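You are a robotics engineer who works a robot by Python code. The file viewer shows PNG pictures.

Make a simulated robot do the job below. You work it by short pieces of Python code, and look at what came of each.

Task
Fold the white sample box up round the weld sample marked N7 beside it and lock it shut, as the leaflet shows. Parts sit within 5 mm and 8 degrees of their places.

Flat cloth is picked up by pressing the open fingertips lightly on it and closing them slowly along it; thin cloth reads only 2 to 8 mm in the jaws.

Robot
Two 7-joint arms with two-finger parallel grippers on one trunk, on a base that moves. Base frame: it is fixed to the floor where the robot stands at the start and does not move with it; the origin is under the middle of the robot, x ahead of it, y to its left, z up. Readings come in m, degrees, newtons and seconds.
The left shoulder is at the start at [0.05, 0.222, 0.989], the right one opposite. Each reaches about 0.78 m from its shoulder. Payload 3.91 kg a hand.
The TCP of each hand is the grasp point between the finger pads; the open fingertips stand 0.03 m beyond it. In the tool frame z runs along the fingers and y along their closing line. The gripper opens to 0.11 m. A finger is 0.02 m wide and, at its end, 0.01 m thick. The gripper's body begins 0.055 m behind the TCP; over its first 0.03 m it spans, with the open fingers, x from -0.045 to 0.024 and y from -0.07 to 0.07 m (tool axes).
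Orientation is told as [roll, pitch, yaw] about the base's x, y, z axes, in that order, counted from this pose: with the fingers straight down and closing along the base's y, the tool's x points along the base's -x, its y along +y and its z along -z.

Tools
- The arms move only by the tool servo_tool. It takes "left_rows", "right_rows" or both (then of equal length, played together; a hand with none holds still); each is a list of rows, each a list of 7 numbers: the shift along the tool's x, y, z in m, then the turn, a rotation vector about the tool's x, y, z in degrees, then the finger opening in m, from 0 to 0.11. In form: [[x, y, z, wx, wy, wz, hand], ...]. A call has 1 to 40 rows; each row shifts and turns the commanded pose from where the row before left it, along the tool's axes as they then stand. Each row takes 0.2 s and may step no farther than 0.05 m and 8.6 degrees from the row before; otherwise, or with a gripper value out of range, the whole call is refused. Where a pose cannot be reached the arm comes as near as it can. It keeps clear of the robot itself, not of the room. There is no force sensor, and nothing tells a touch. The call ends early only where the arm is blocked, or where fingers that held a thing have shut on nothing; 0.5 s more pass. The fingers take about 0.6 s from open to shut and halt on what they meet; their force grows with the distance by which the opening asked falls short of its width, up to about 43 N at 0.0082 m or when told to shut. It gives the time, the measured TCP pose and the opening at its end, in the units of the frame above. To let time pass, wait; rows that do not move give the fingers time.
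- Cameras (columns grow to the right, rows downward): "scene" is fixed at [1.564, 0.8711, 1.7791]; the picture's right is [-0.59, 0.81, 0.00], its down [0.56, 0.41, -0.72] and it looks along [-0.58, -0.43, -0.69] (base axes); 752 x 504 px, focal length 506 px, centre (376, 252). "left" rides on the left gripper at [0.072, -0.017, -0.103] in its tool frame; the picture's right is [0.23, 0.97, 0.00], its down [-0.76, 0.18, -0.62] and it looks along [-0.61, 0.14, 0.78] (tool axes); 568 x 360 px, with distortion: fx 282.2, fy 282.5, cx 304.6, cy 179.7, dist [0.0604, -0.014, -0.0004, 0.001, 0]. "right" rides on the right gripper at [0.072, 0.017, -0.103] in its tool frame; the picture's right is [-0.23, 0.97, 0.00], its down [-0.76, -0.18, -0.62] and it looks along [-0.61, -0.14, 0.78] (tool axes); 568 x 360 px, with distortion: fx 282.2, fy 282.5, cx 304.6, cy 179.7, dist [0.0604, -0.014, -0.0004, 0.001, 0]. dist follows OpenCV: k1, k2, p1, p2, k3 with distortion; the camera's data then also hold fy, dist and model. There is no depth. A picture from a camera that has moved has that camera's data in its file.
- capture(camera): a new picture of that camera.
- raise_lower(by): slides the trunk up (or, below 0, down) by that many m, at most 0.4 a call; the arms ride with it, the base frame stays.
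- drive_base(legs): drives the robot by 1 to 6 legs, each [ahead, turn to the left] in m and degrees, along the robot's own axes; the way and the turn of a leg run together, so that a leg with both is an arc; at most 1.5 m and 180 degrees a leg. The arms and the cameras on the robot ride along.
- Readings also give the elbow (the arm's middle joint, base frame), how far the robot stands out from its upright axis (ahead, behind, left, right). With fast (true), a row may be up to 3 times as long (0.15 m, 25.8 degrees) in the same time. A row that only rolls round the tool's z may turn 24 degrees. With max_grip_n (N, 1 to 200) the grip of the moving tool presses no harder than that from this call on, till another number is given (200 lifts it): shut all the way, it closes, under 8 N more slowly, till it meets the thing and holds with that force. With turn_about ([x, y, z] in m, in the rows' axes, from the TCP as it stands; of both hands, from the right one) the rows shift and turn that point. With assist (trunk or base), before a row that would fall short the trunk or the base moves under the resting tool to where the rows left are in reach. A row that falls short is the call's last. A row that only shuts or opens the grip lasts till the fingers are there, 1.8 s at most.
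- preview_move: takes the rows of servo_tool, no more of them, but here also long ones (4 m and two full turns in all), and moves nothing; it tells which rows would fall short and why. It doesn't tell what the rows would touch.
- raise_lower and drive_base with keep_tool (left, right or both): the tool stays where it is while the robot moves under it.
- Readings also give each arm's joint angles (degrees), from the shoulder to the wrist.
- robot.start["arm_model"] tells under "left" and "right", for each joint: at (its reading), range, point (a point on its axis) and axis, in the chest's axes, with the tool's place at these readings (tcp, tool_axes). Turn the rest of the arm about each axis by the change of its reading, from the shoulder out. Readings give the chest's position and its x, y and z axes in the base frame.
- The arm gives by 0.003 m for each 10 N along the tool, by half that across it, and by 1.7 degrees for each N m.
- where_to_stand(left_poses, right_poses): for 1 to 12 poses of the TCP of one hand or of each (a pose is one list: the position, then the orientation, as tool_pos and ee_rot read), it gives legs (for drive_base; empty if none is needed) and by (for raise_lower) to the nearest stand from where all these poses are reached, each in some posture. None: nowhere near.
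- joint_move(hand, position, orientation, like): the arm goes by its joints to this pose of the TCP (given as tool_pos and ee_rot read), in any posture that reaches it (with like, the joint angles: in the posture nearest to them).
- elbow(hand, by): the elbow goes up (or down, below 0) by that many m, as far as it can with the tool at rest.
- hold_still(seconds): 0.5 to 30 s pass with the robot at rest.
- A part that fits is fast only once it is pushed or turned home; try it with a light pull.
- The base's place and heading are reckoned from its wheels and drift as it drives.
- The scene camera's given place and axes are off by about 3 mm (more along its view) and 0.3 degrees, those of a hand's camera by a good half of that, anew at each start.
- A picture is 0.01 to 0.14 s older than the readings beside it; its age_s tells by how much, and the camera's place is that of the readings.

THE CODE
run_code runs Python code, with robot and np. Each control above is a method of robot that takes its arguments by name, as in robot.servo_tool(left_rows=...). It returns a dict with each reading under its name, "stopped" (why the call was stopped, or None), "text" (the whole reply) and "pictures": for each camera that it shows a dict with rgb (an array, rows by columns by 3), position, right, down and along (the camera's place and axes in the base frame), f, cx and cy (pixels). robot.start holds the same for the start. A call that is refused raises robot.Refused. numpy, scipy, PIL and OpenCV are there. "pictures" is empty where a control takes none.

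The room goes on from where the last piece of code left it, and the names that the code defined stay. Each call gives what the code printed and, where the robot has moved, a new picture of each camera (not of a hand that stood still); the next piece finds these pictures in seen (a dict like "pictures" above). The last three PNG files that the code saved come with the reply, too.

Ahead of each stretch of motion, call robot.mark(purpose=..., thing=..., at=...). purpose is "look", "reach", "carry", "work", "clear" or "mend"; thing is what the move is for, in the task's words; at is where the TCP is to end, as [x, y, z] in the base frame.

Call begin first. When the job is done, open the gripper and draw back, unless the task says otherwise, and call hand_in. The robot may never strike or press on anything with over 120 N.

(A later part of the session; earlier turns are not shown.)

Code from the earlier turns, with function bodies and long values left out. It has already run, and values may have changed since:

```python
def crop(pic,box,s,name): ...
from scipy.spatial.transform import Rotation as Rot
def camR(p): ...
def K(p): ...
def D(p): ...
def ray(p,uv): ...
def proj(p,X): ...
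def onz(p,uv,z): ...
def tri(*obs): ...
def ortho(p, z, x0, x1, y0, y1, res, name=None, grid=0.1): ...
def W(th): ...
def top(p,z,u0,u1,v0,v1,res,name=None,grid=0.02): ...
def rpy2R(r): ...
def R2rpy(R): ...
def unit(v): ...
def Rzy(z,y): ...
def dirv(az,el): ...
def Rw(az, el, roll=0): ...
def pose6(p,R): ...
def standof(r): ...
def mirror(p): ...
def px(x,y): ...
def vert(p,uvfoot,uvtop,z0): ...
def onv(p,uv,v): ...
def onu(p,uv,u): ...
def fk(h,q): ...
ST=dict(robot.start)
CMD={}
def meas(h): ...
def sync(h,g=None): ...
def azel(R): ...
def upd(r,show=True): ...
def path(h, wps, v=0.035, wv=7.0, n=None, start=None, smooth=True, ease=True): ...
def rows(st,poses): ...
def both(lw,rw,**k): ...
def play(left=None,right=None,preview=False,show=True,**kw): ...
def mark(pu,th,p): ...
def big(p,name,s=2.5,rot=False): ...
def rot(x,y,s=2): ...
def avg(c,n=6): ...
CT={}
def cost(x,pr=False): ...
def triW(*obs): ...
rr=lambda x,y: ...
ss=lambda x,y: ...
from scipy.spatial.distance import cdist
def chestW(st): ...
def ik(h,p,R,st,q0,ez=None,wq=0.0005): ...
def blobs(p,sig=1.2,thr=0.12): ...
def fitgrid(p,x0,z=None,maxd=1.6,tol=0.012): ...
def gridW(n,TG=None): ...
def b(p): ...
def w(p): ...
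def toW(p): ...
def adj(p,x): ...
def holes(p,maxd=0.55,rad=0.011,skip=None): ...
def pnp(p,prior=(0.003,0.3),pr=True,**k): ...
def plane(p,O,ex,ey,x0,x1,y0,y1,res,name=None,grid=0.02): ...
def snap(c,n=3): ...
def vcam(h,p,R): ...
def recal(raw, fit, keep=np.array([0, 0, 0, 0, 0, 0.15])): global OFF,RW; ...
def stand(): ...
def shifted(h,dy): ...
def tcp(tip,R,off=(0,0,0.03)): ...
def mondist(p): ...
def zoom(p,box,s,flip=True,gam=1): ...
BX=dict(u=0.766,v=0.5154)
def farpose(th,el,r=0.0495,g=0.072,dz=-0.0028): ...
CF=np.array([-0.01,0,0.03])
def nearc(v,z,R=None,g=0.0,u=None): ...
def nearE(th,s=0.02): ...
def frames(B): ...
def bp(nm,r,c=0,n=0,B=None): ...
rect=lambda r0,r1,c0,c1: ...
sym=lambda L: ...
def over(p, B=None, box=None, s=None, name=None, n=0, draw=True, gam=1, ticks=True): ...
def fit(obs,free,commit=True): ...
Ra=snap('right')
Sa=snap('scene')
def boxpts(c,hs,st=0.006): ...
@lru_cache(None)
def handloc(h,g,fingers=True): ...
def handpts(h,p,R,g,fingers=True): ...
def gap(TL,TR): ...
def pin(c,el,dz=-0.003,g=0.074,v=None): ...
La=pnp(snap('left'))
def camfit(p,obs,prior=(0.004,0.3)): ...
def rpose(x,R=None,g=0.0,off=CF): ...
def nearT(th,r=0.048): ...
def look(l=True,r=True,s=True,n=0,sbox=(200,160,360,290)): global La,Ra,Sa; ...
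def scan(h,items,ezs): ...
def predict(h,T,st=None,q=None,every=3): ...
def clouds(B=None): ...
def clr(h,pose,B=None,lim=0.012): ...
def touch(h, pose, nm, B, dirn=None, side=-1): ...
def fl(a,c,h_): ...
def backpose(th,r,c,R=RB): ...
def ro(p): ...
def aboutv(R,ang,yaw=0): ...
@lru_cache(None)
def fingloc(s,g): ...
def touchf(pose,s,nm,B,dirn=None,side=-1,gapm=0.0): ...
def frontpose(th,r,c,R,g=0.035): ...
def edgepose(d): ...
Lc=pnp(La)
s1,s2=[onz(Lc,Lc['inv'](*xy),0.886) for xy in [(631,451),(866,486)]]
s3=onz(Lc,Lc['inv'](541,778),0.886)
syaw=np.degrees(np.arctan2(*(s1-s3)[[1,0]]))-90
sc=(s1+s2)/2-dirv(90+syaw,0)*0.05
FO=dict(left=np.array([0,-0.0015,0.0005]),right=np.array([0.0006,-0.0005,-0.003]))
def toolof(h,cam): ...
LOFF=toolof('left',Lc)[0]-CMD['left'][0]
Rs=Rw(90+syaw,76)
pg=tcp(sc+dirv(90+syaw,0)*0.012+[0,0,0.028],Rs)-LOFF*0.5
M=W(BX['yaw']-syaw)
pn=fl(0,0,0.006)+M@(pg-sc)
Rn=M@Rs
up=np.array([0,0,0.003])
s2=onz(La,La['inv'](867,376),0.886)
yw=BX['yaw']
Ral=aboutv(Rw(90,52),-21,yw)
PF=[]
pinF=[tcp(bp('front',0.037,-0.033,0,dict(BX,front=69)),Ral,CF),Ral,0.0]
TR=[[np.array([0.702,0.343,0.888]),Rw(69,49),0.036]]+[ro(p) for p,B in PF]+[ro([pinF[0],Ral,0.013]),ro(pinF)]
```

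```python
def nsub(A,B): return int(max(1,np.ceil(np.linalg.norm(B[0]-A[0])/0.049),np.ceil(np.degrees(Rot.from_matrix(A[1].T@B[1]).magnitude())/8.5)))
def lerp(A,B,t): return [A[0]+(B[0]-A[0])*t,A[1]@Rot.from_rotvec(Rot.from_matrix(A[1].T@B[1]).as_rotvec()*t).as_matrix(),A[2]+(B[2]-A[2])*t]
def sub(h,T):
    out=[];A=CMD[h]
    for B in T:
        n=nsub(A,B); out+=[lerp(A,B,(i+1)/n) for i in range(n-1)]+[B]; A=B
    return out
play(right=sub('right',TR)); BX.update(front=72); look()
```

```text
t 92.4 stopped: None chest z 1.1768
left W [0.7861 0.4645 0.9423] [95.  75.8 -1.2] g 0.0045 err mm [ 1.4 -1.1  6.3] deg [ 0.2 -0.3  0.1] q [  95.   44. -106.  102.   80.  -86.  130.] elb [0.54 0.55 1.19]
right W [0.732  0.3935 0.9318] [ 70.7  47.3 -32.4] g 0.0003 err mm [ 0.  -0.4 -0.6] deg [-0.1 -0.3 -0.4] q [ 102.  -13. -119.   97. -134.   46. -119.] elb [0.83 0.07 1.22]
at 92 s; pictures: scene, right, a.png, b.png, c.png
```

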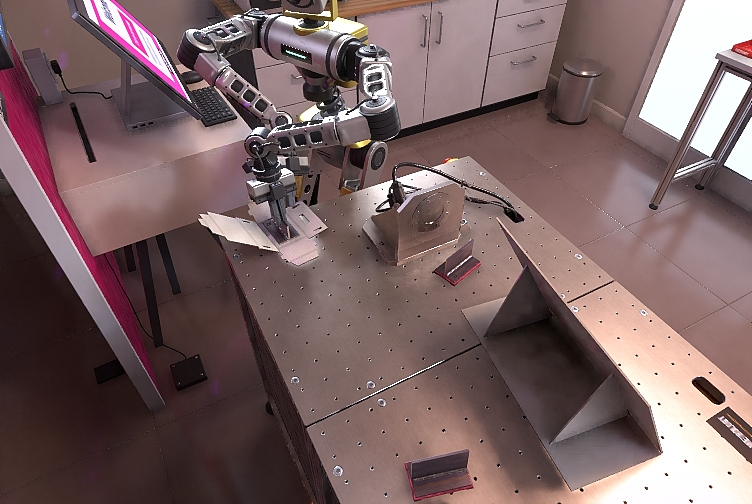

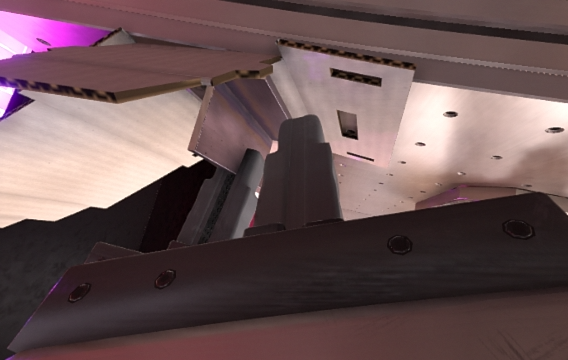

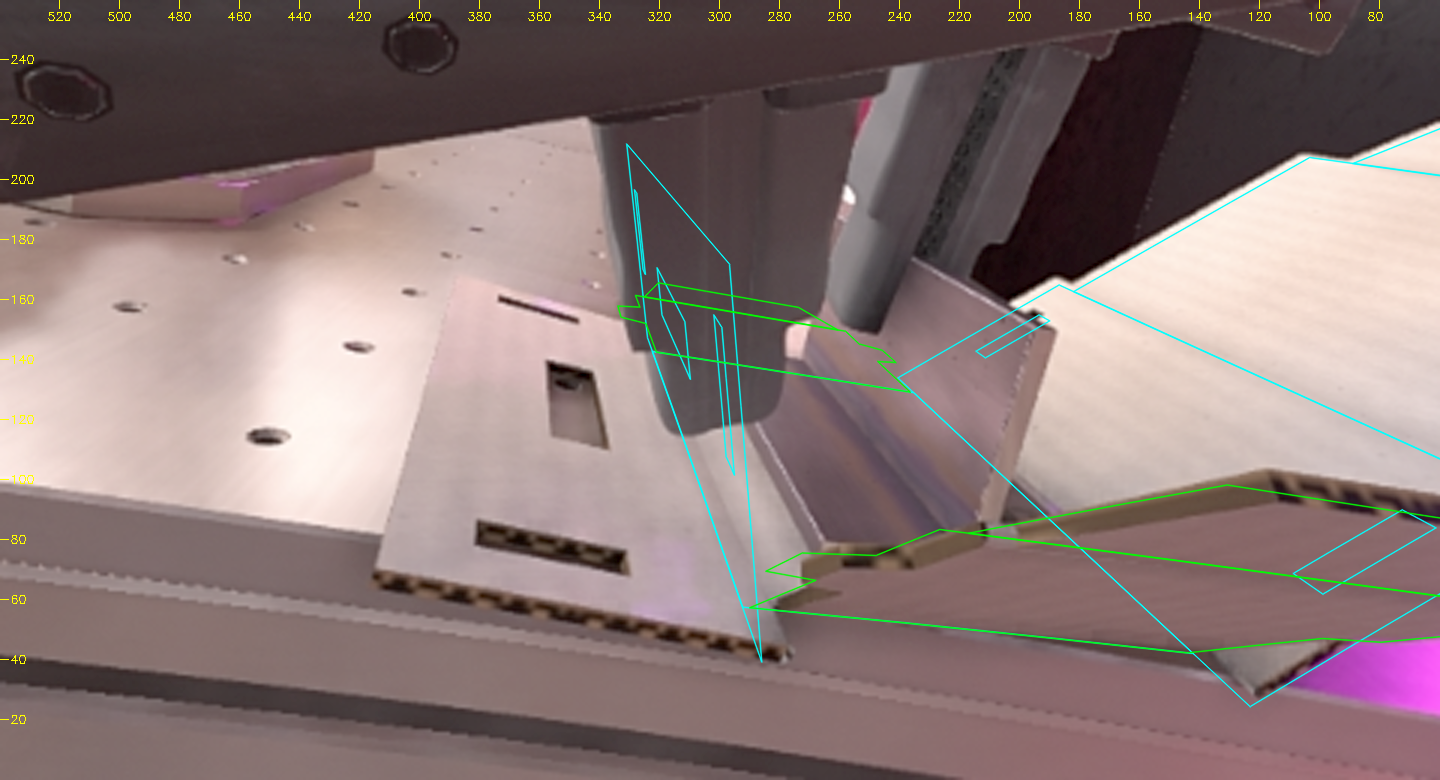

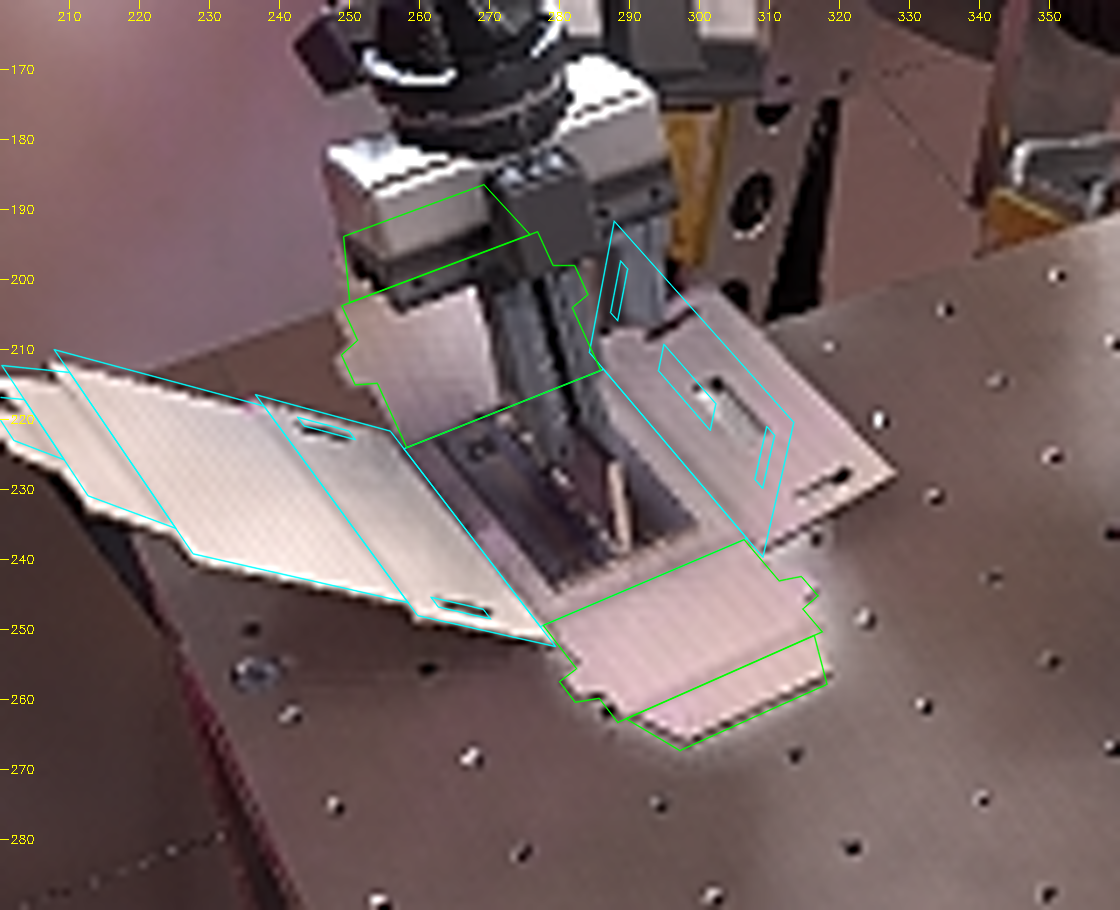

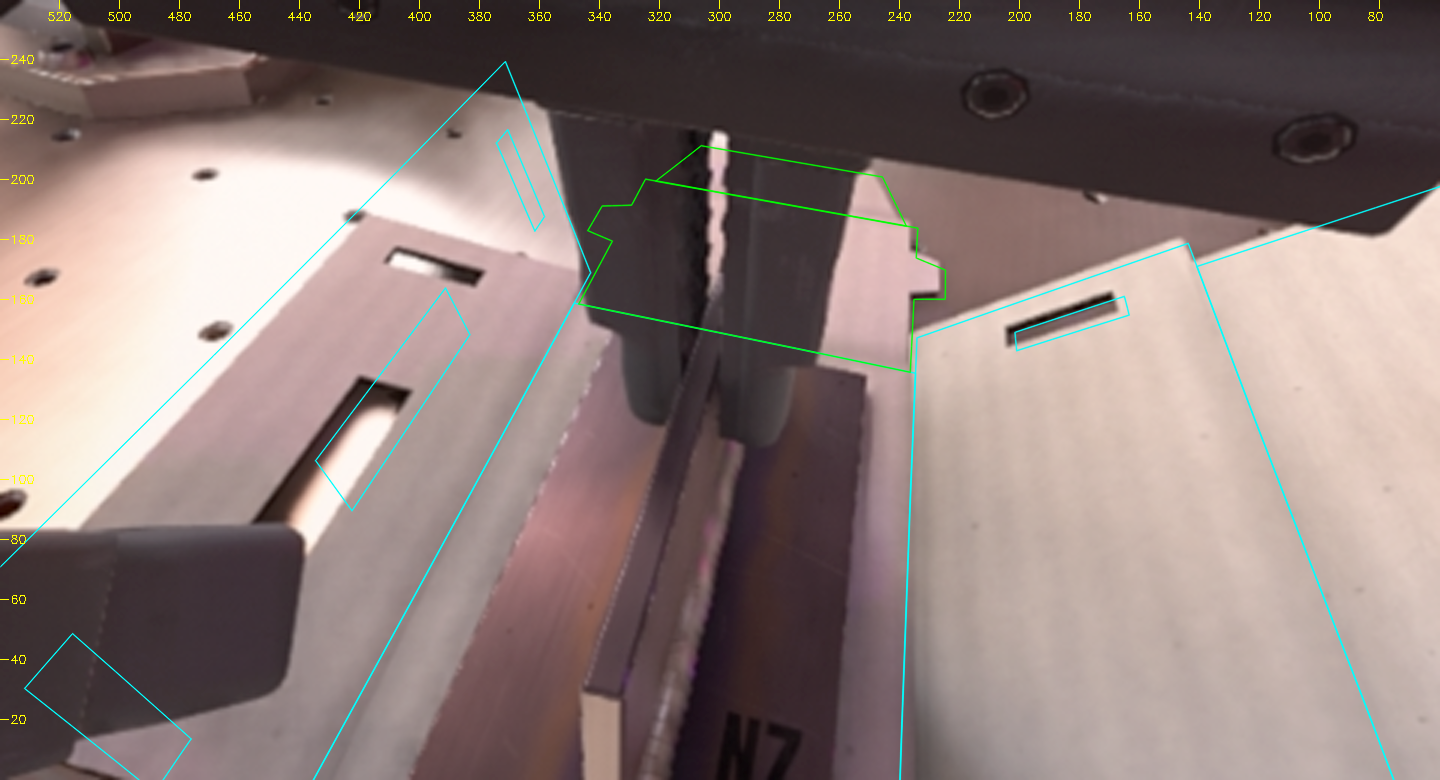

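```python
BX.update(front=11); Lc=pnp(La); Rc=pnp(Ra)
fit([(Lc,('front',0.0355,0.021,0.001),(359,376)),(Lc,('back',0.0622,0.0714,0.001),(1180,239)),(Lc,('back',0.0245,0.0557,0.001),(1007,346)),(Sa,('fd',0.0245,0.0295,0),(684,744)),(Sa,('front',0.06,0.0714,0),(897,473)),(Rc,('front',0.06,-0.0714,0),(374,578)),(Rc,('front',0.0,-0.0714,0),(790,656)),(Rc,('back',0.0,-0.0714,0),(1255,693)),(Rc,('nd',0.0245,-0.0295,0),(1270,481))],['u','v','yaw','back','front','near'])
print('right true-cmd',toolof('right',Rc)[0]-CMD['right'][0],azel(toolof('right',Rc)[1]))
yw=BX['yaw']; Ral=aboutv(Rw(90,50),-21,yw); print(azel(Ral))
PF=[]
for th,r,c,R,g in [(6,0.050,-0.060,Rw(67,47,-10),0.036),(22,0.049,-0.058,Rw(66,46,-17),0.034),(36,0.047,-0.055,Rw(67,46,-24),0.028),(48,0.043,-0.050,Rw(69,45,-30),0.022),(58,0.038,-0.044,Rw(71,45,-32),0.018),(66,0.033,-0.037,Ral,0.013)]:
    p,B=frontpose(th,r,c,R,g); PF.append((p,B)); X=fingloc(-1,g)@R.T+p[0]
    print(th,np.round(p[0],4),touchf.at,clr('right',p,B),'other finger',round(cdist(X,clouds(B)['front']).min()*1e3,1),gap(None,[p]))
```

```text
pnp n 3 mm [-0.2 -0.2  0.7] deg [-0.02  0.03 -0.06] rms 0.03
pnp n 5 mm [-0.5 -0.8 -1. ] deg [-0.07 -0.01 -0.09] rms 0.34
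{'u': 0.7872, 'v': 0.4605, 'yaw': 7.5698, 'back': 39.5154, 'front': 7.6387, 'near': 42.4327} res [ 0.3  1.2 -0.6  0.6 -2.3  0.9  0.5  0.8  0.2  0.7  2.5  0.6  1.3  0.6 -0.3  1.4 -2.   0.7]
right true-cmd [0.0005 0.0005 0.0001] [ 70.8  47.4 -32. ]
[ 74.4  45.7 -30.8]
6 [0.7103 0.3577 0.8906] [ 0.058 -0.071] {'front': 1.0, 'table': 8.0} other finger 6.1 [69]
22 [0.7116 0.3611 0.9083] [ 0.06  -0.069] {'front': 1.0, 'near': 4.0, 'table': 10.0} other finger 4.4 [57]
36 [0.7167 0.3667 0.9218] [ 0.06  -0.066] {'front': 1.0, 'near': 2.0} other finger 6.3 [45]
48 [0.724  0.3739 0.928 ] [ 0.06  -0.064] {'front': 1.0} other finger 8.7 [37]
58 [0.732  0.3814 0.9297] [ 0.06  -0.062] {'front': 1.0} other finger 11.0 [27]
66 [0.7381 0.3895 0.9279] [ 0.06  -0.068] {'front': 1.0} other finger 10.0 [19]
at 92 s; pictures: none, as the robot has not moved
```

```python
import inspect
print(BX)
for p,B in PF: print(np.round(p[0],4), np.round(azel(p[1]),1), p[2], B['front'])
print(CMD)
```

```text
{'u': 0.7872, 'v': 0.4605, 'yaw': 7.5698, 'near': 42.4327, 'nd': 0, 'far': 0, 'fd': 0, 'front': 7.6387, 'back': 39.5154, 'lid': 0, 'flap': 0, 'tong': 0, 'z': 0, 'tu': 0, 'tv': 0.0}
[0.7103 0.3577 0.8906] [ 67.  47. -10.] 0.036 6
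[0.7116 0.3611 0.9083] [ 66.  46. -17.] 0.034 22
[0.7167 0.3667 0.9218] [ 67.  46. -24.] 0.028 36
[0.724  0.3739 0.928 ] [ 69.  45. -30.] 0.022 48
[0.732  0.3814 0.9297] [ 71.  45. -32.] 0.018 58
[0.7381 0.3895 0.9279] [ 74.4  45.7 -30.8] 0.013 66
{'left': [array([0.7847, 0.4656, 0.936 ]), array([[ 0.1022, -0.9944, -0.0255],
       [-0.9649, -0.1053,  0.2406],
       [-0.2419,  0.    , -0.9703]]), 0], 'right': [array([0.732 , 0.3939, 0.9324]), array([[ 0.3024, -0.9284,  0.216 ],
       [-0.7604, -0.0983,  0.642 ],
       [-0.5748, -0.3584, -0.7357]]), 0.0]}
at 92 s; pictures: none, as the robot has not moved
```

```python
look()
```

```text
at 92 s; pictures: a.png, b.png, c.png
```

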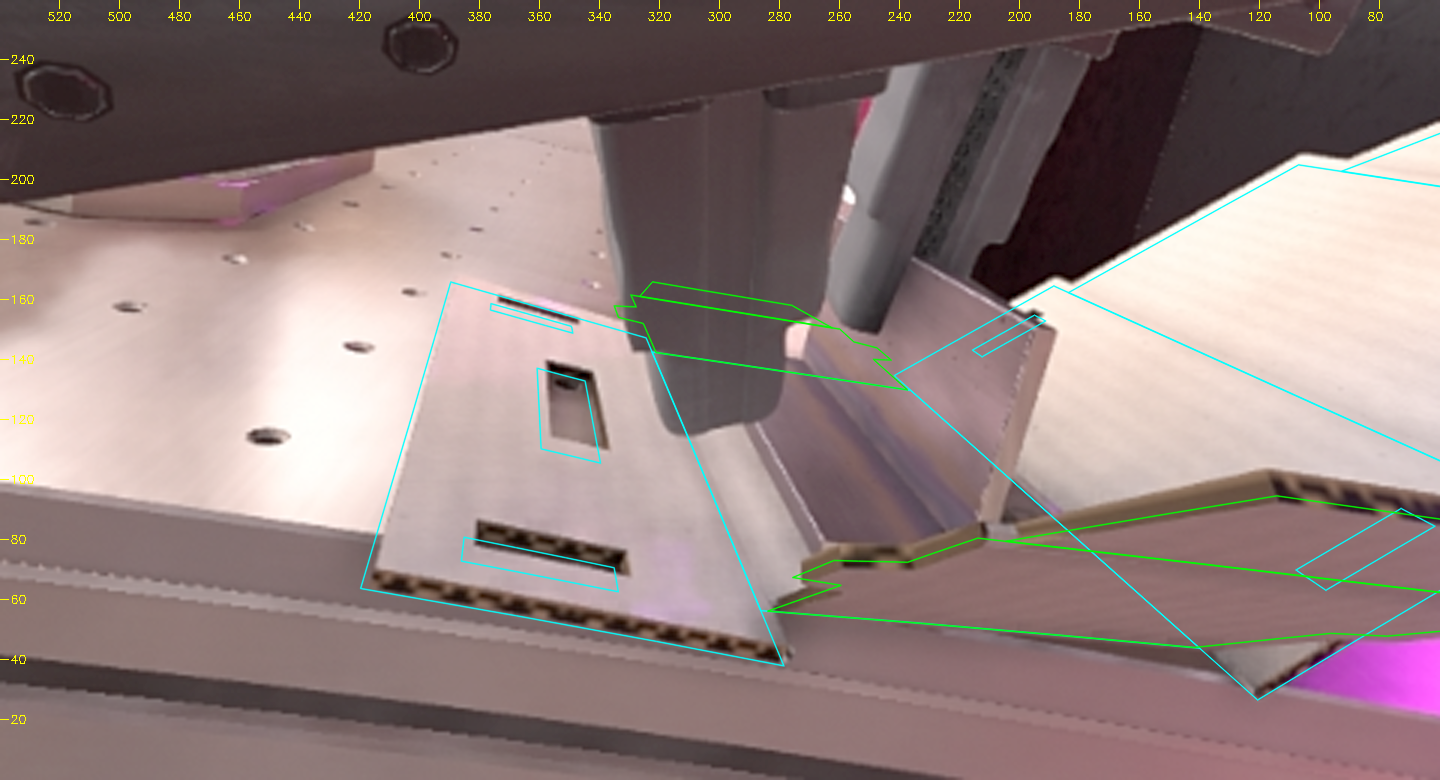

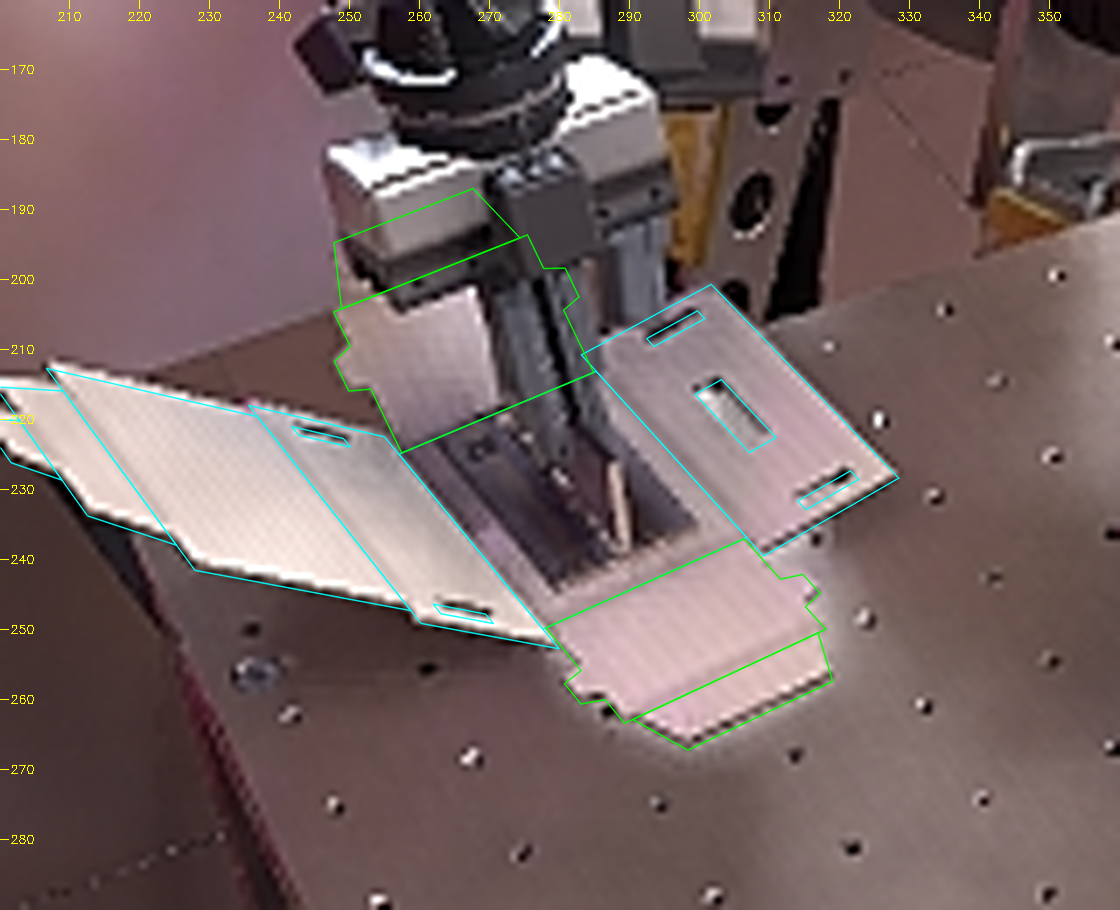

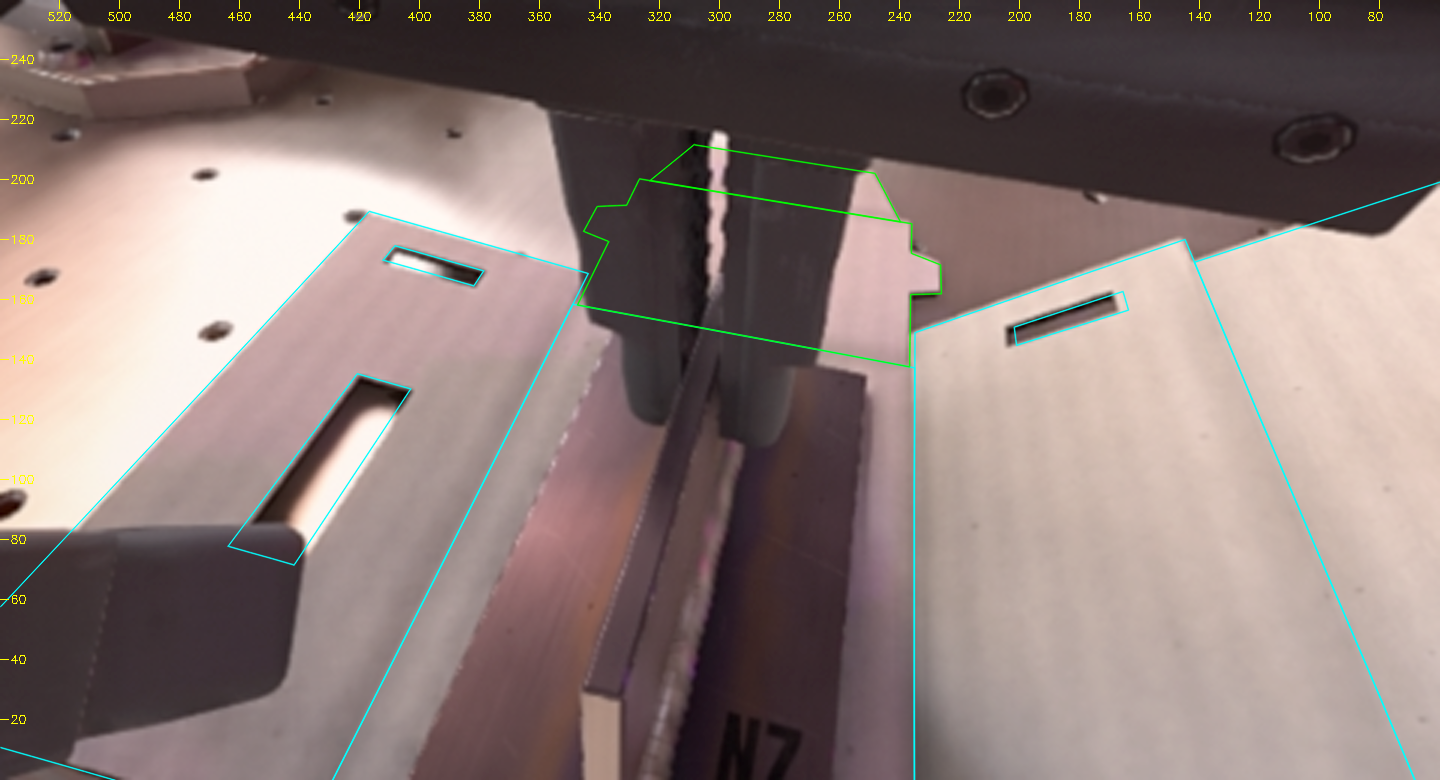

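```python
P0=ro(PF[0][0])
T1=path('right',[((0.716,0.352,0.925),None,0.02),(P0[0]+[-0.002,-0.016,0.004],P0[1],0.036),(P0[0]+[0,-0.006,-0.005],P0[1],0.036)],v=0.025,ease=True)
T2=[[P0[0]+[0,0,-0.003],P0[1],0.036]]+[ro(p) for p,B in PF[1:4]]
for p in T1+T2[:1]: print(np.round(p[0],4),round(p[2],3),clr('right',p,BX))
for p,B in PF: 
    q=touchf(p,1,'front',B); print(B['front'],clr('right',p,B),touchf.at,np.round((q[0]-p[0])*1e3,1))
TT=sub('right',T1+T2); print(len(TT)); predict('right',TT); print(gap(None,TT)); print(ST['right_elbow'] if 'right_elbow' in ST else list(ST))
```

```text
[0.7261 0.3775 0.9307] 0.006 {}
[0.7174 0.3546 0.9264] 0.017 {'near': 6.0}
[0.7132 0.3482 0.9208] 0.023 {'front': 9.0, 'near': 9.0}
[0.7101 0.3443 0.9134] 0.028 {'front': 5.0, 'near': 10.0}
[0.708  0.3419 0.9042] 0.032 {'front': 6.0}
[0.7074 0.3417 0.8928] 0.036 {'front': 11.0}
[0.7093 0.3512 0.8851] 0.036 {'front': 9.0}
[0.7093 0.3572 0.8871] 0.036 {'front': 4.0, 'table': 8.0}
6 {'front': 1.0, 'table': 8.0} [ 0.058 -0.071] [-0. -0. -0.]
22 {'front': 1.0, 'near': 4.0, 'table': 10.0} [ 0.06  -0.069] [-0. -0. -0.]
36 {'front': 1.0, 'near': 2.0} [ 0.06  -0.066] [0. 0. 0.]
48 {'front': 1.0} [ 0.06  -0.064] [0. 0. 0.]
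58 {'front': 1.0} [ 0.06  -0.062] [0. 0. 0.]
66 {'front': 1.0} [ 0.06  -0.068] [0. 0. 0.]
11
r 0 [0.726 0.377 0.931] [ 101.  -11. -119.  102. -137.   48. -116.] 0.0 elb [0.84 0.06 1.22] clear 0.184
r 3 [0.71  0.344 0.913] [  95.   -7. -118.  109. -145.   58. -102.] 0.0 elb [0.85 0.05 1.19] clear 0.155
r 6 [0.709 0.351 0.885] [  87.   -8. -118.  105. -149.   61.  -92.] 0.0 elb [0.85 0.06 1.15] clear 0.142
r 9 [0.716 0.366 0.921] [  96.  -10. -117.  105. -143.   58. -104.] 0.0 elb [0.84 0.06 1.2 ] clear 0.169
r 10 [0.723 0.373 0.927] [  99.  -10. -119.  104. -143.   53. -110.] 0.0 elb [0.84 0.06 1.21] clear 0.175
[32 47 53 60 69 79 76 72 58 46 39]
[0.7798, -0.2841, 1.2243]
at 92 s; pictures: none, as the robot has not moved
```

```python
def inpanel(X,nm,B):
    o,e,l,n=frames(B)[nm]; X=np.asarray(X)-o; return np.round(np.array([X@e,X@l,X@n]).T*1e3,1)
for p,B in PF:
    g=p[2]
    pts=np.array([[-0.0085,g/2,0.03],[0.0085,g/2,0.03],[-0.0085,-g/2,0.03],[0.0085,-g/2,0.03]])@p[1].T+p[0]
    print(B['front'],inpanel(pts,'front',B).tolist(), 'corner in tool',np.round((bp('front',0.06,-0.0714,0,B)-p[0])@p[1]*1e3,1))
```

```text
6 [[50.2, -61.1, -14.1], [52.7, -73.1, -25.9], [18.0, -75.2, -6.5], [20.5, -87.2, -18.2]] corner in tool [-9.5 19.7 10. ]
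22 [[48.8, -59.1, -11.2], [46.3, -71.7, -22.4], [22.2, -70.0, 7.0], [19.7, -82.6, -4.2]] corner in tool [-8.4 15.8 10. ]
36 [[46.4, -56.2, -8.2], [39.9, -69.3, -16.8], [29.9, -62.1, 13.6], [23.3, -75.3, 5.0]] corner in tool [-6.1 12.4  8.2]
48 [[42.2, -51.2, -6.3], [32.8, -64.4, -11.5], [34.3, -53.4, 14.1], [24.9, -66.7, 8.9]] corner in tool [-4.5  9.4  2.6]
58 [[37.1, -45.2, -4.2], [26.6, -58.3, -6.6], [34.0, -46.0, 13.5], [23.5, -59.1, 11.1]] corner in tool [-3.   7.7 -4.6]
66 [[32.0, -38.1, -2.5], [21.1, -51.2, -3.0], [31.4, -38.1, 10.5], [20.4, -51.2, 9.9]] corner in tool [ -1.1   5.5 -12.9]
at 92 s; pictures: none, as the robot has not moved
```

```python
mark('work','front wall of the sample box',TT[-1][0])
play(right=TT,show=True)
BX['front']=48; look()
```

```text
t 95.1 stopped: None chest z 1.1768
left W [0.7862 0.4648 0.9423] [94.6 75.8 -1.2] g 0.0045 err mm [ 1.5 -0.8  6.3] deg [ 0.2 -0.3 -0.3] q [  95.   44. -106.  102.   79.  -86.  129.] elb [0.54 0.55 1.19]
right W [0.7231 0.3722 0.9279] [ 68.6  45.  -30.4] g 0.0224 err mm [ 0.2 -1.1  0.4] deg [-0.1 -0.3 -0.1] q [  99.  -10. -119.  104. -143.   53. -110.] elb [0.84 0.06 1.21]
at 95 s; pictures: scene, right, a.png, b.png, c.png
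```

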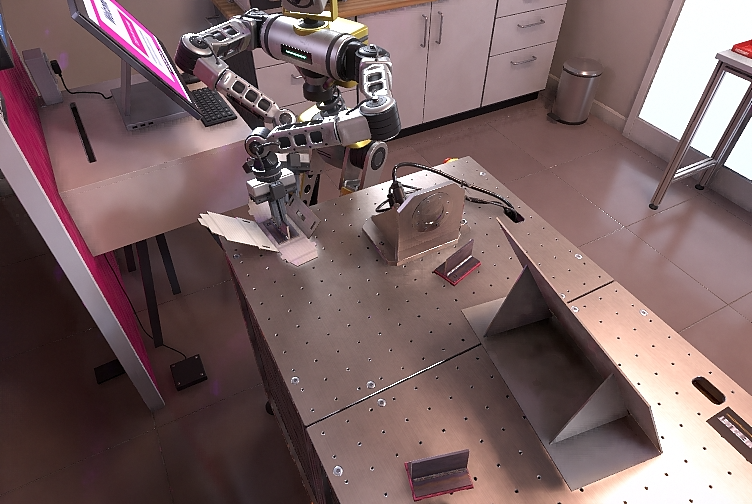

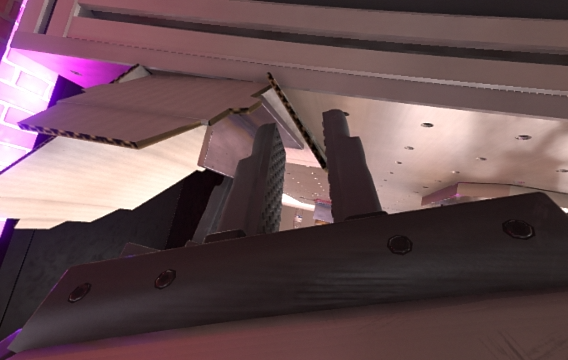

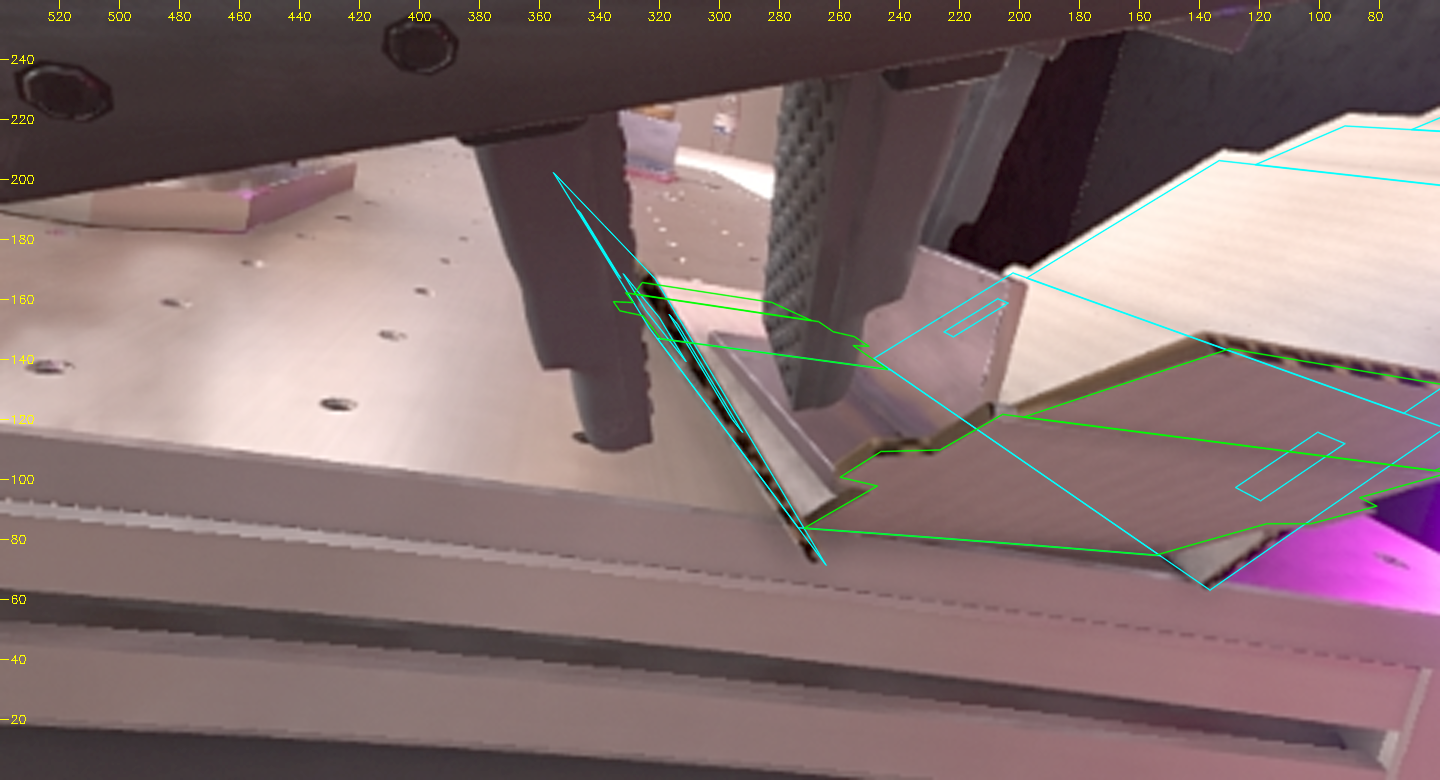

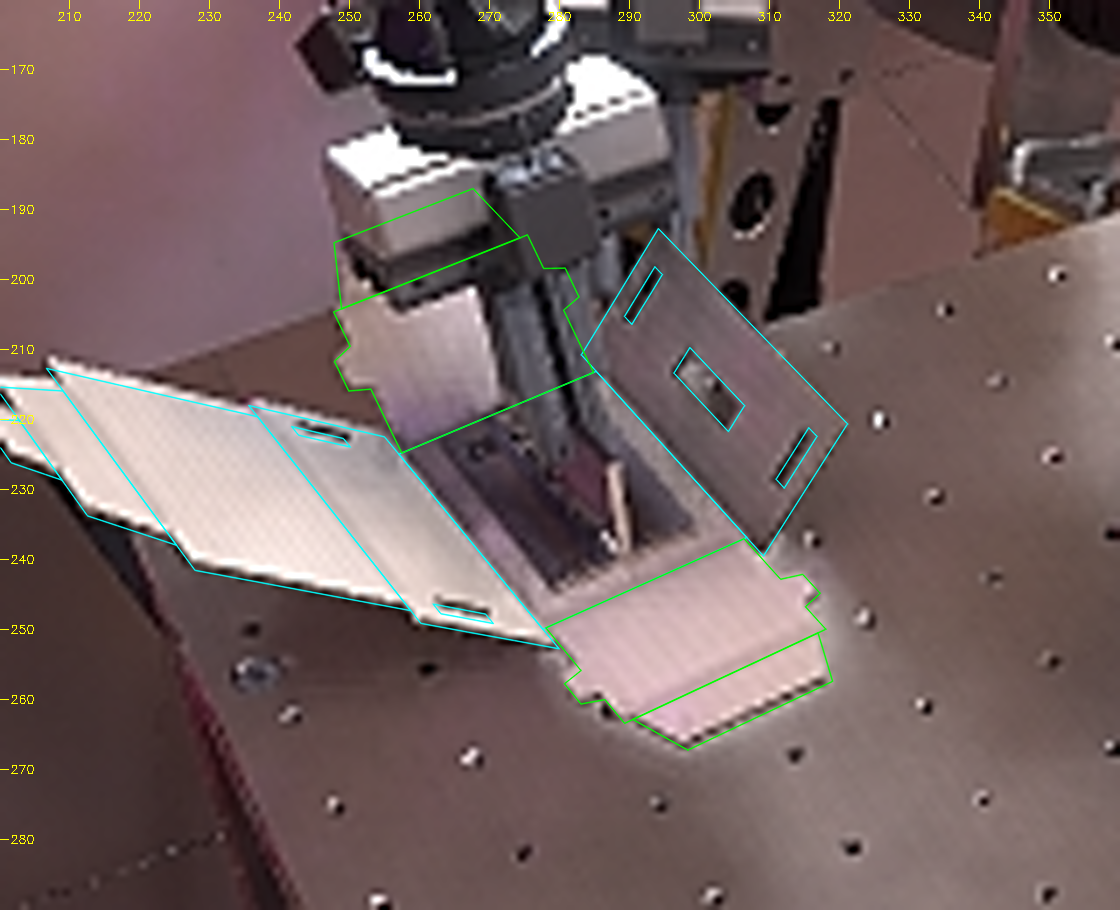

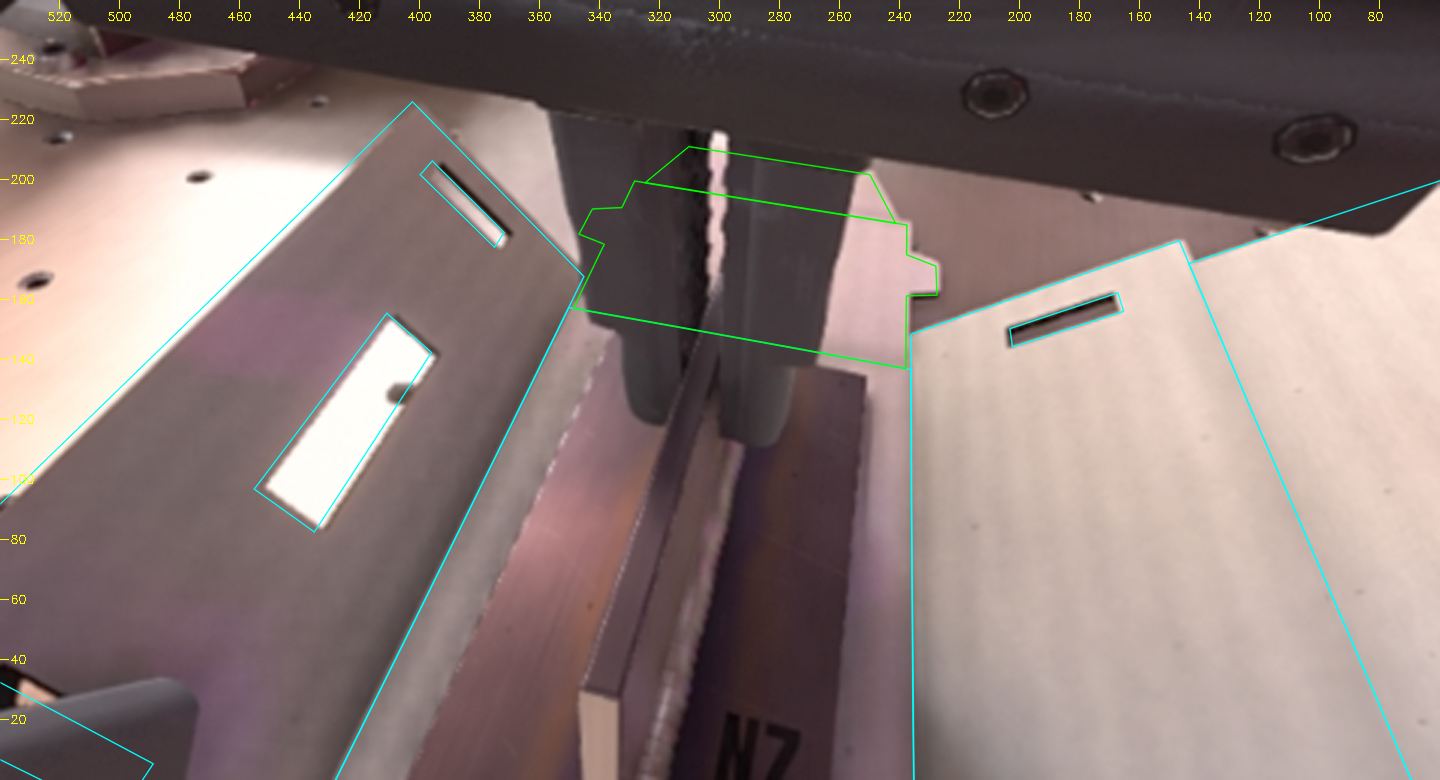

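```python
B69=dict(BX,front=69)
PP=[tcp(bp('front',0.032,-0.037,0,B69),Ral,CF),Ral,0.0]
print(np.round(PP[0],4), 'normal·y',frames(B69)['front'][3]@Ral[:,1], clr('right',[PP[0],Ral,0.002],B69), gap(None,[PP]))
T=sub('right',[ro(PF[4][0]),ro(PF[5][0]),ro([PP[0],Ral,0.004]),ro(PP)])
mark('work','front wall of the sample box',PP[0])
play(right=T,show=True)
BX['front']=69; look()
```

```text
[0.7362 0.3892 0.9263] normal·y -1.0000000000000002 {'front': 1.0} [21]
t 96.6 stopped: None chest z 1.1768
left W [0.7862 0.4648 0.9423] [94.6 75.8 -1.2] g 0.0045 err mm [ 1.4 -0.7  6.3] deg [ 0.2 -0.3 -0.3] q [  95.   44. -106.  102.   79.  -86.  129.] elb [0.54 0.55 1.19]
right W [0.7367 0.388  0.9258] [ 74.1  45.2 -31. ] g 0.0024 err mm [ 1.4 -0.8 -0. ] deg [ 0.5 -0.2 -0.3] q [ 100.  -10. -120.   99. -141.   44. -117.] elb [0.84 0.07 1.21]
at 97 s; pictures: scene, right, a.png, b.png, c.png
```

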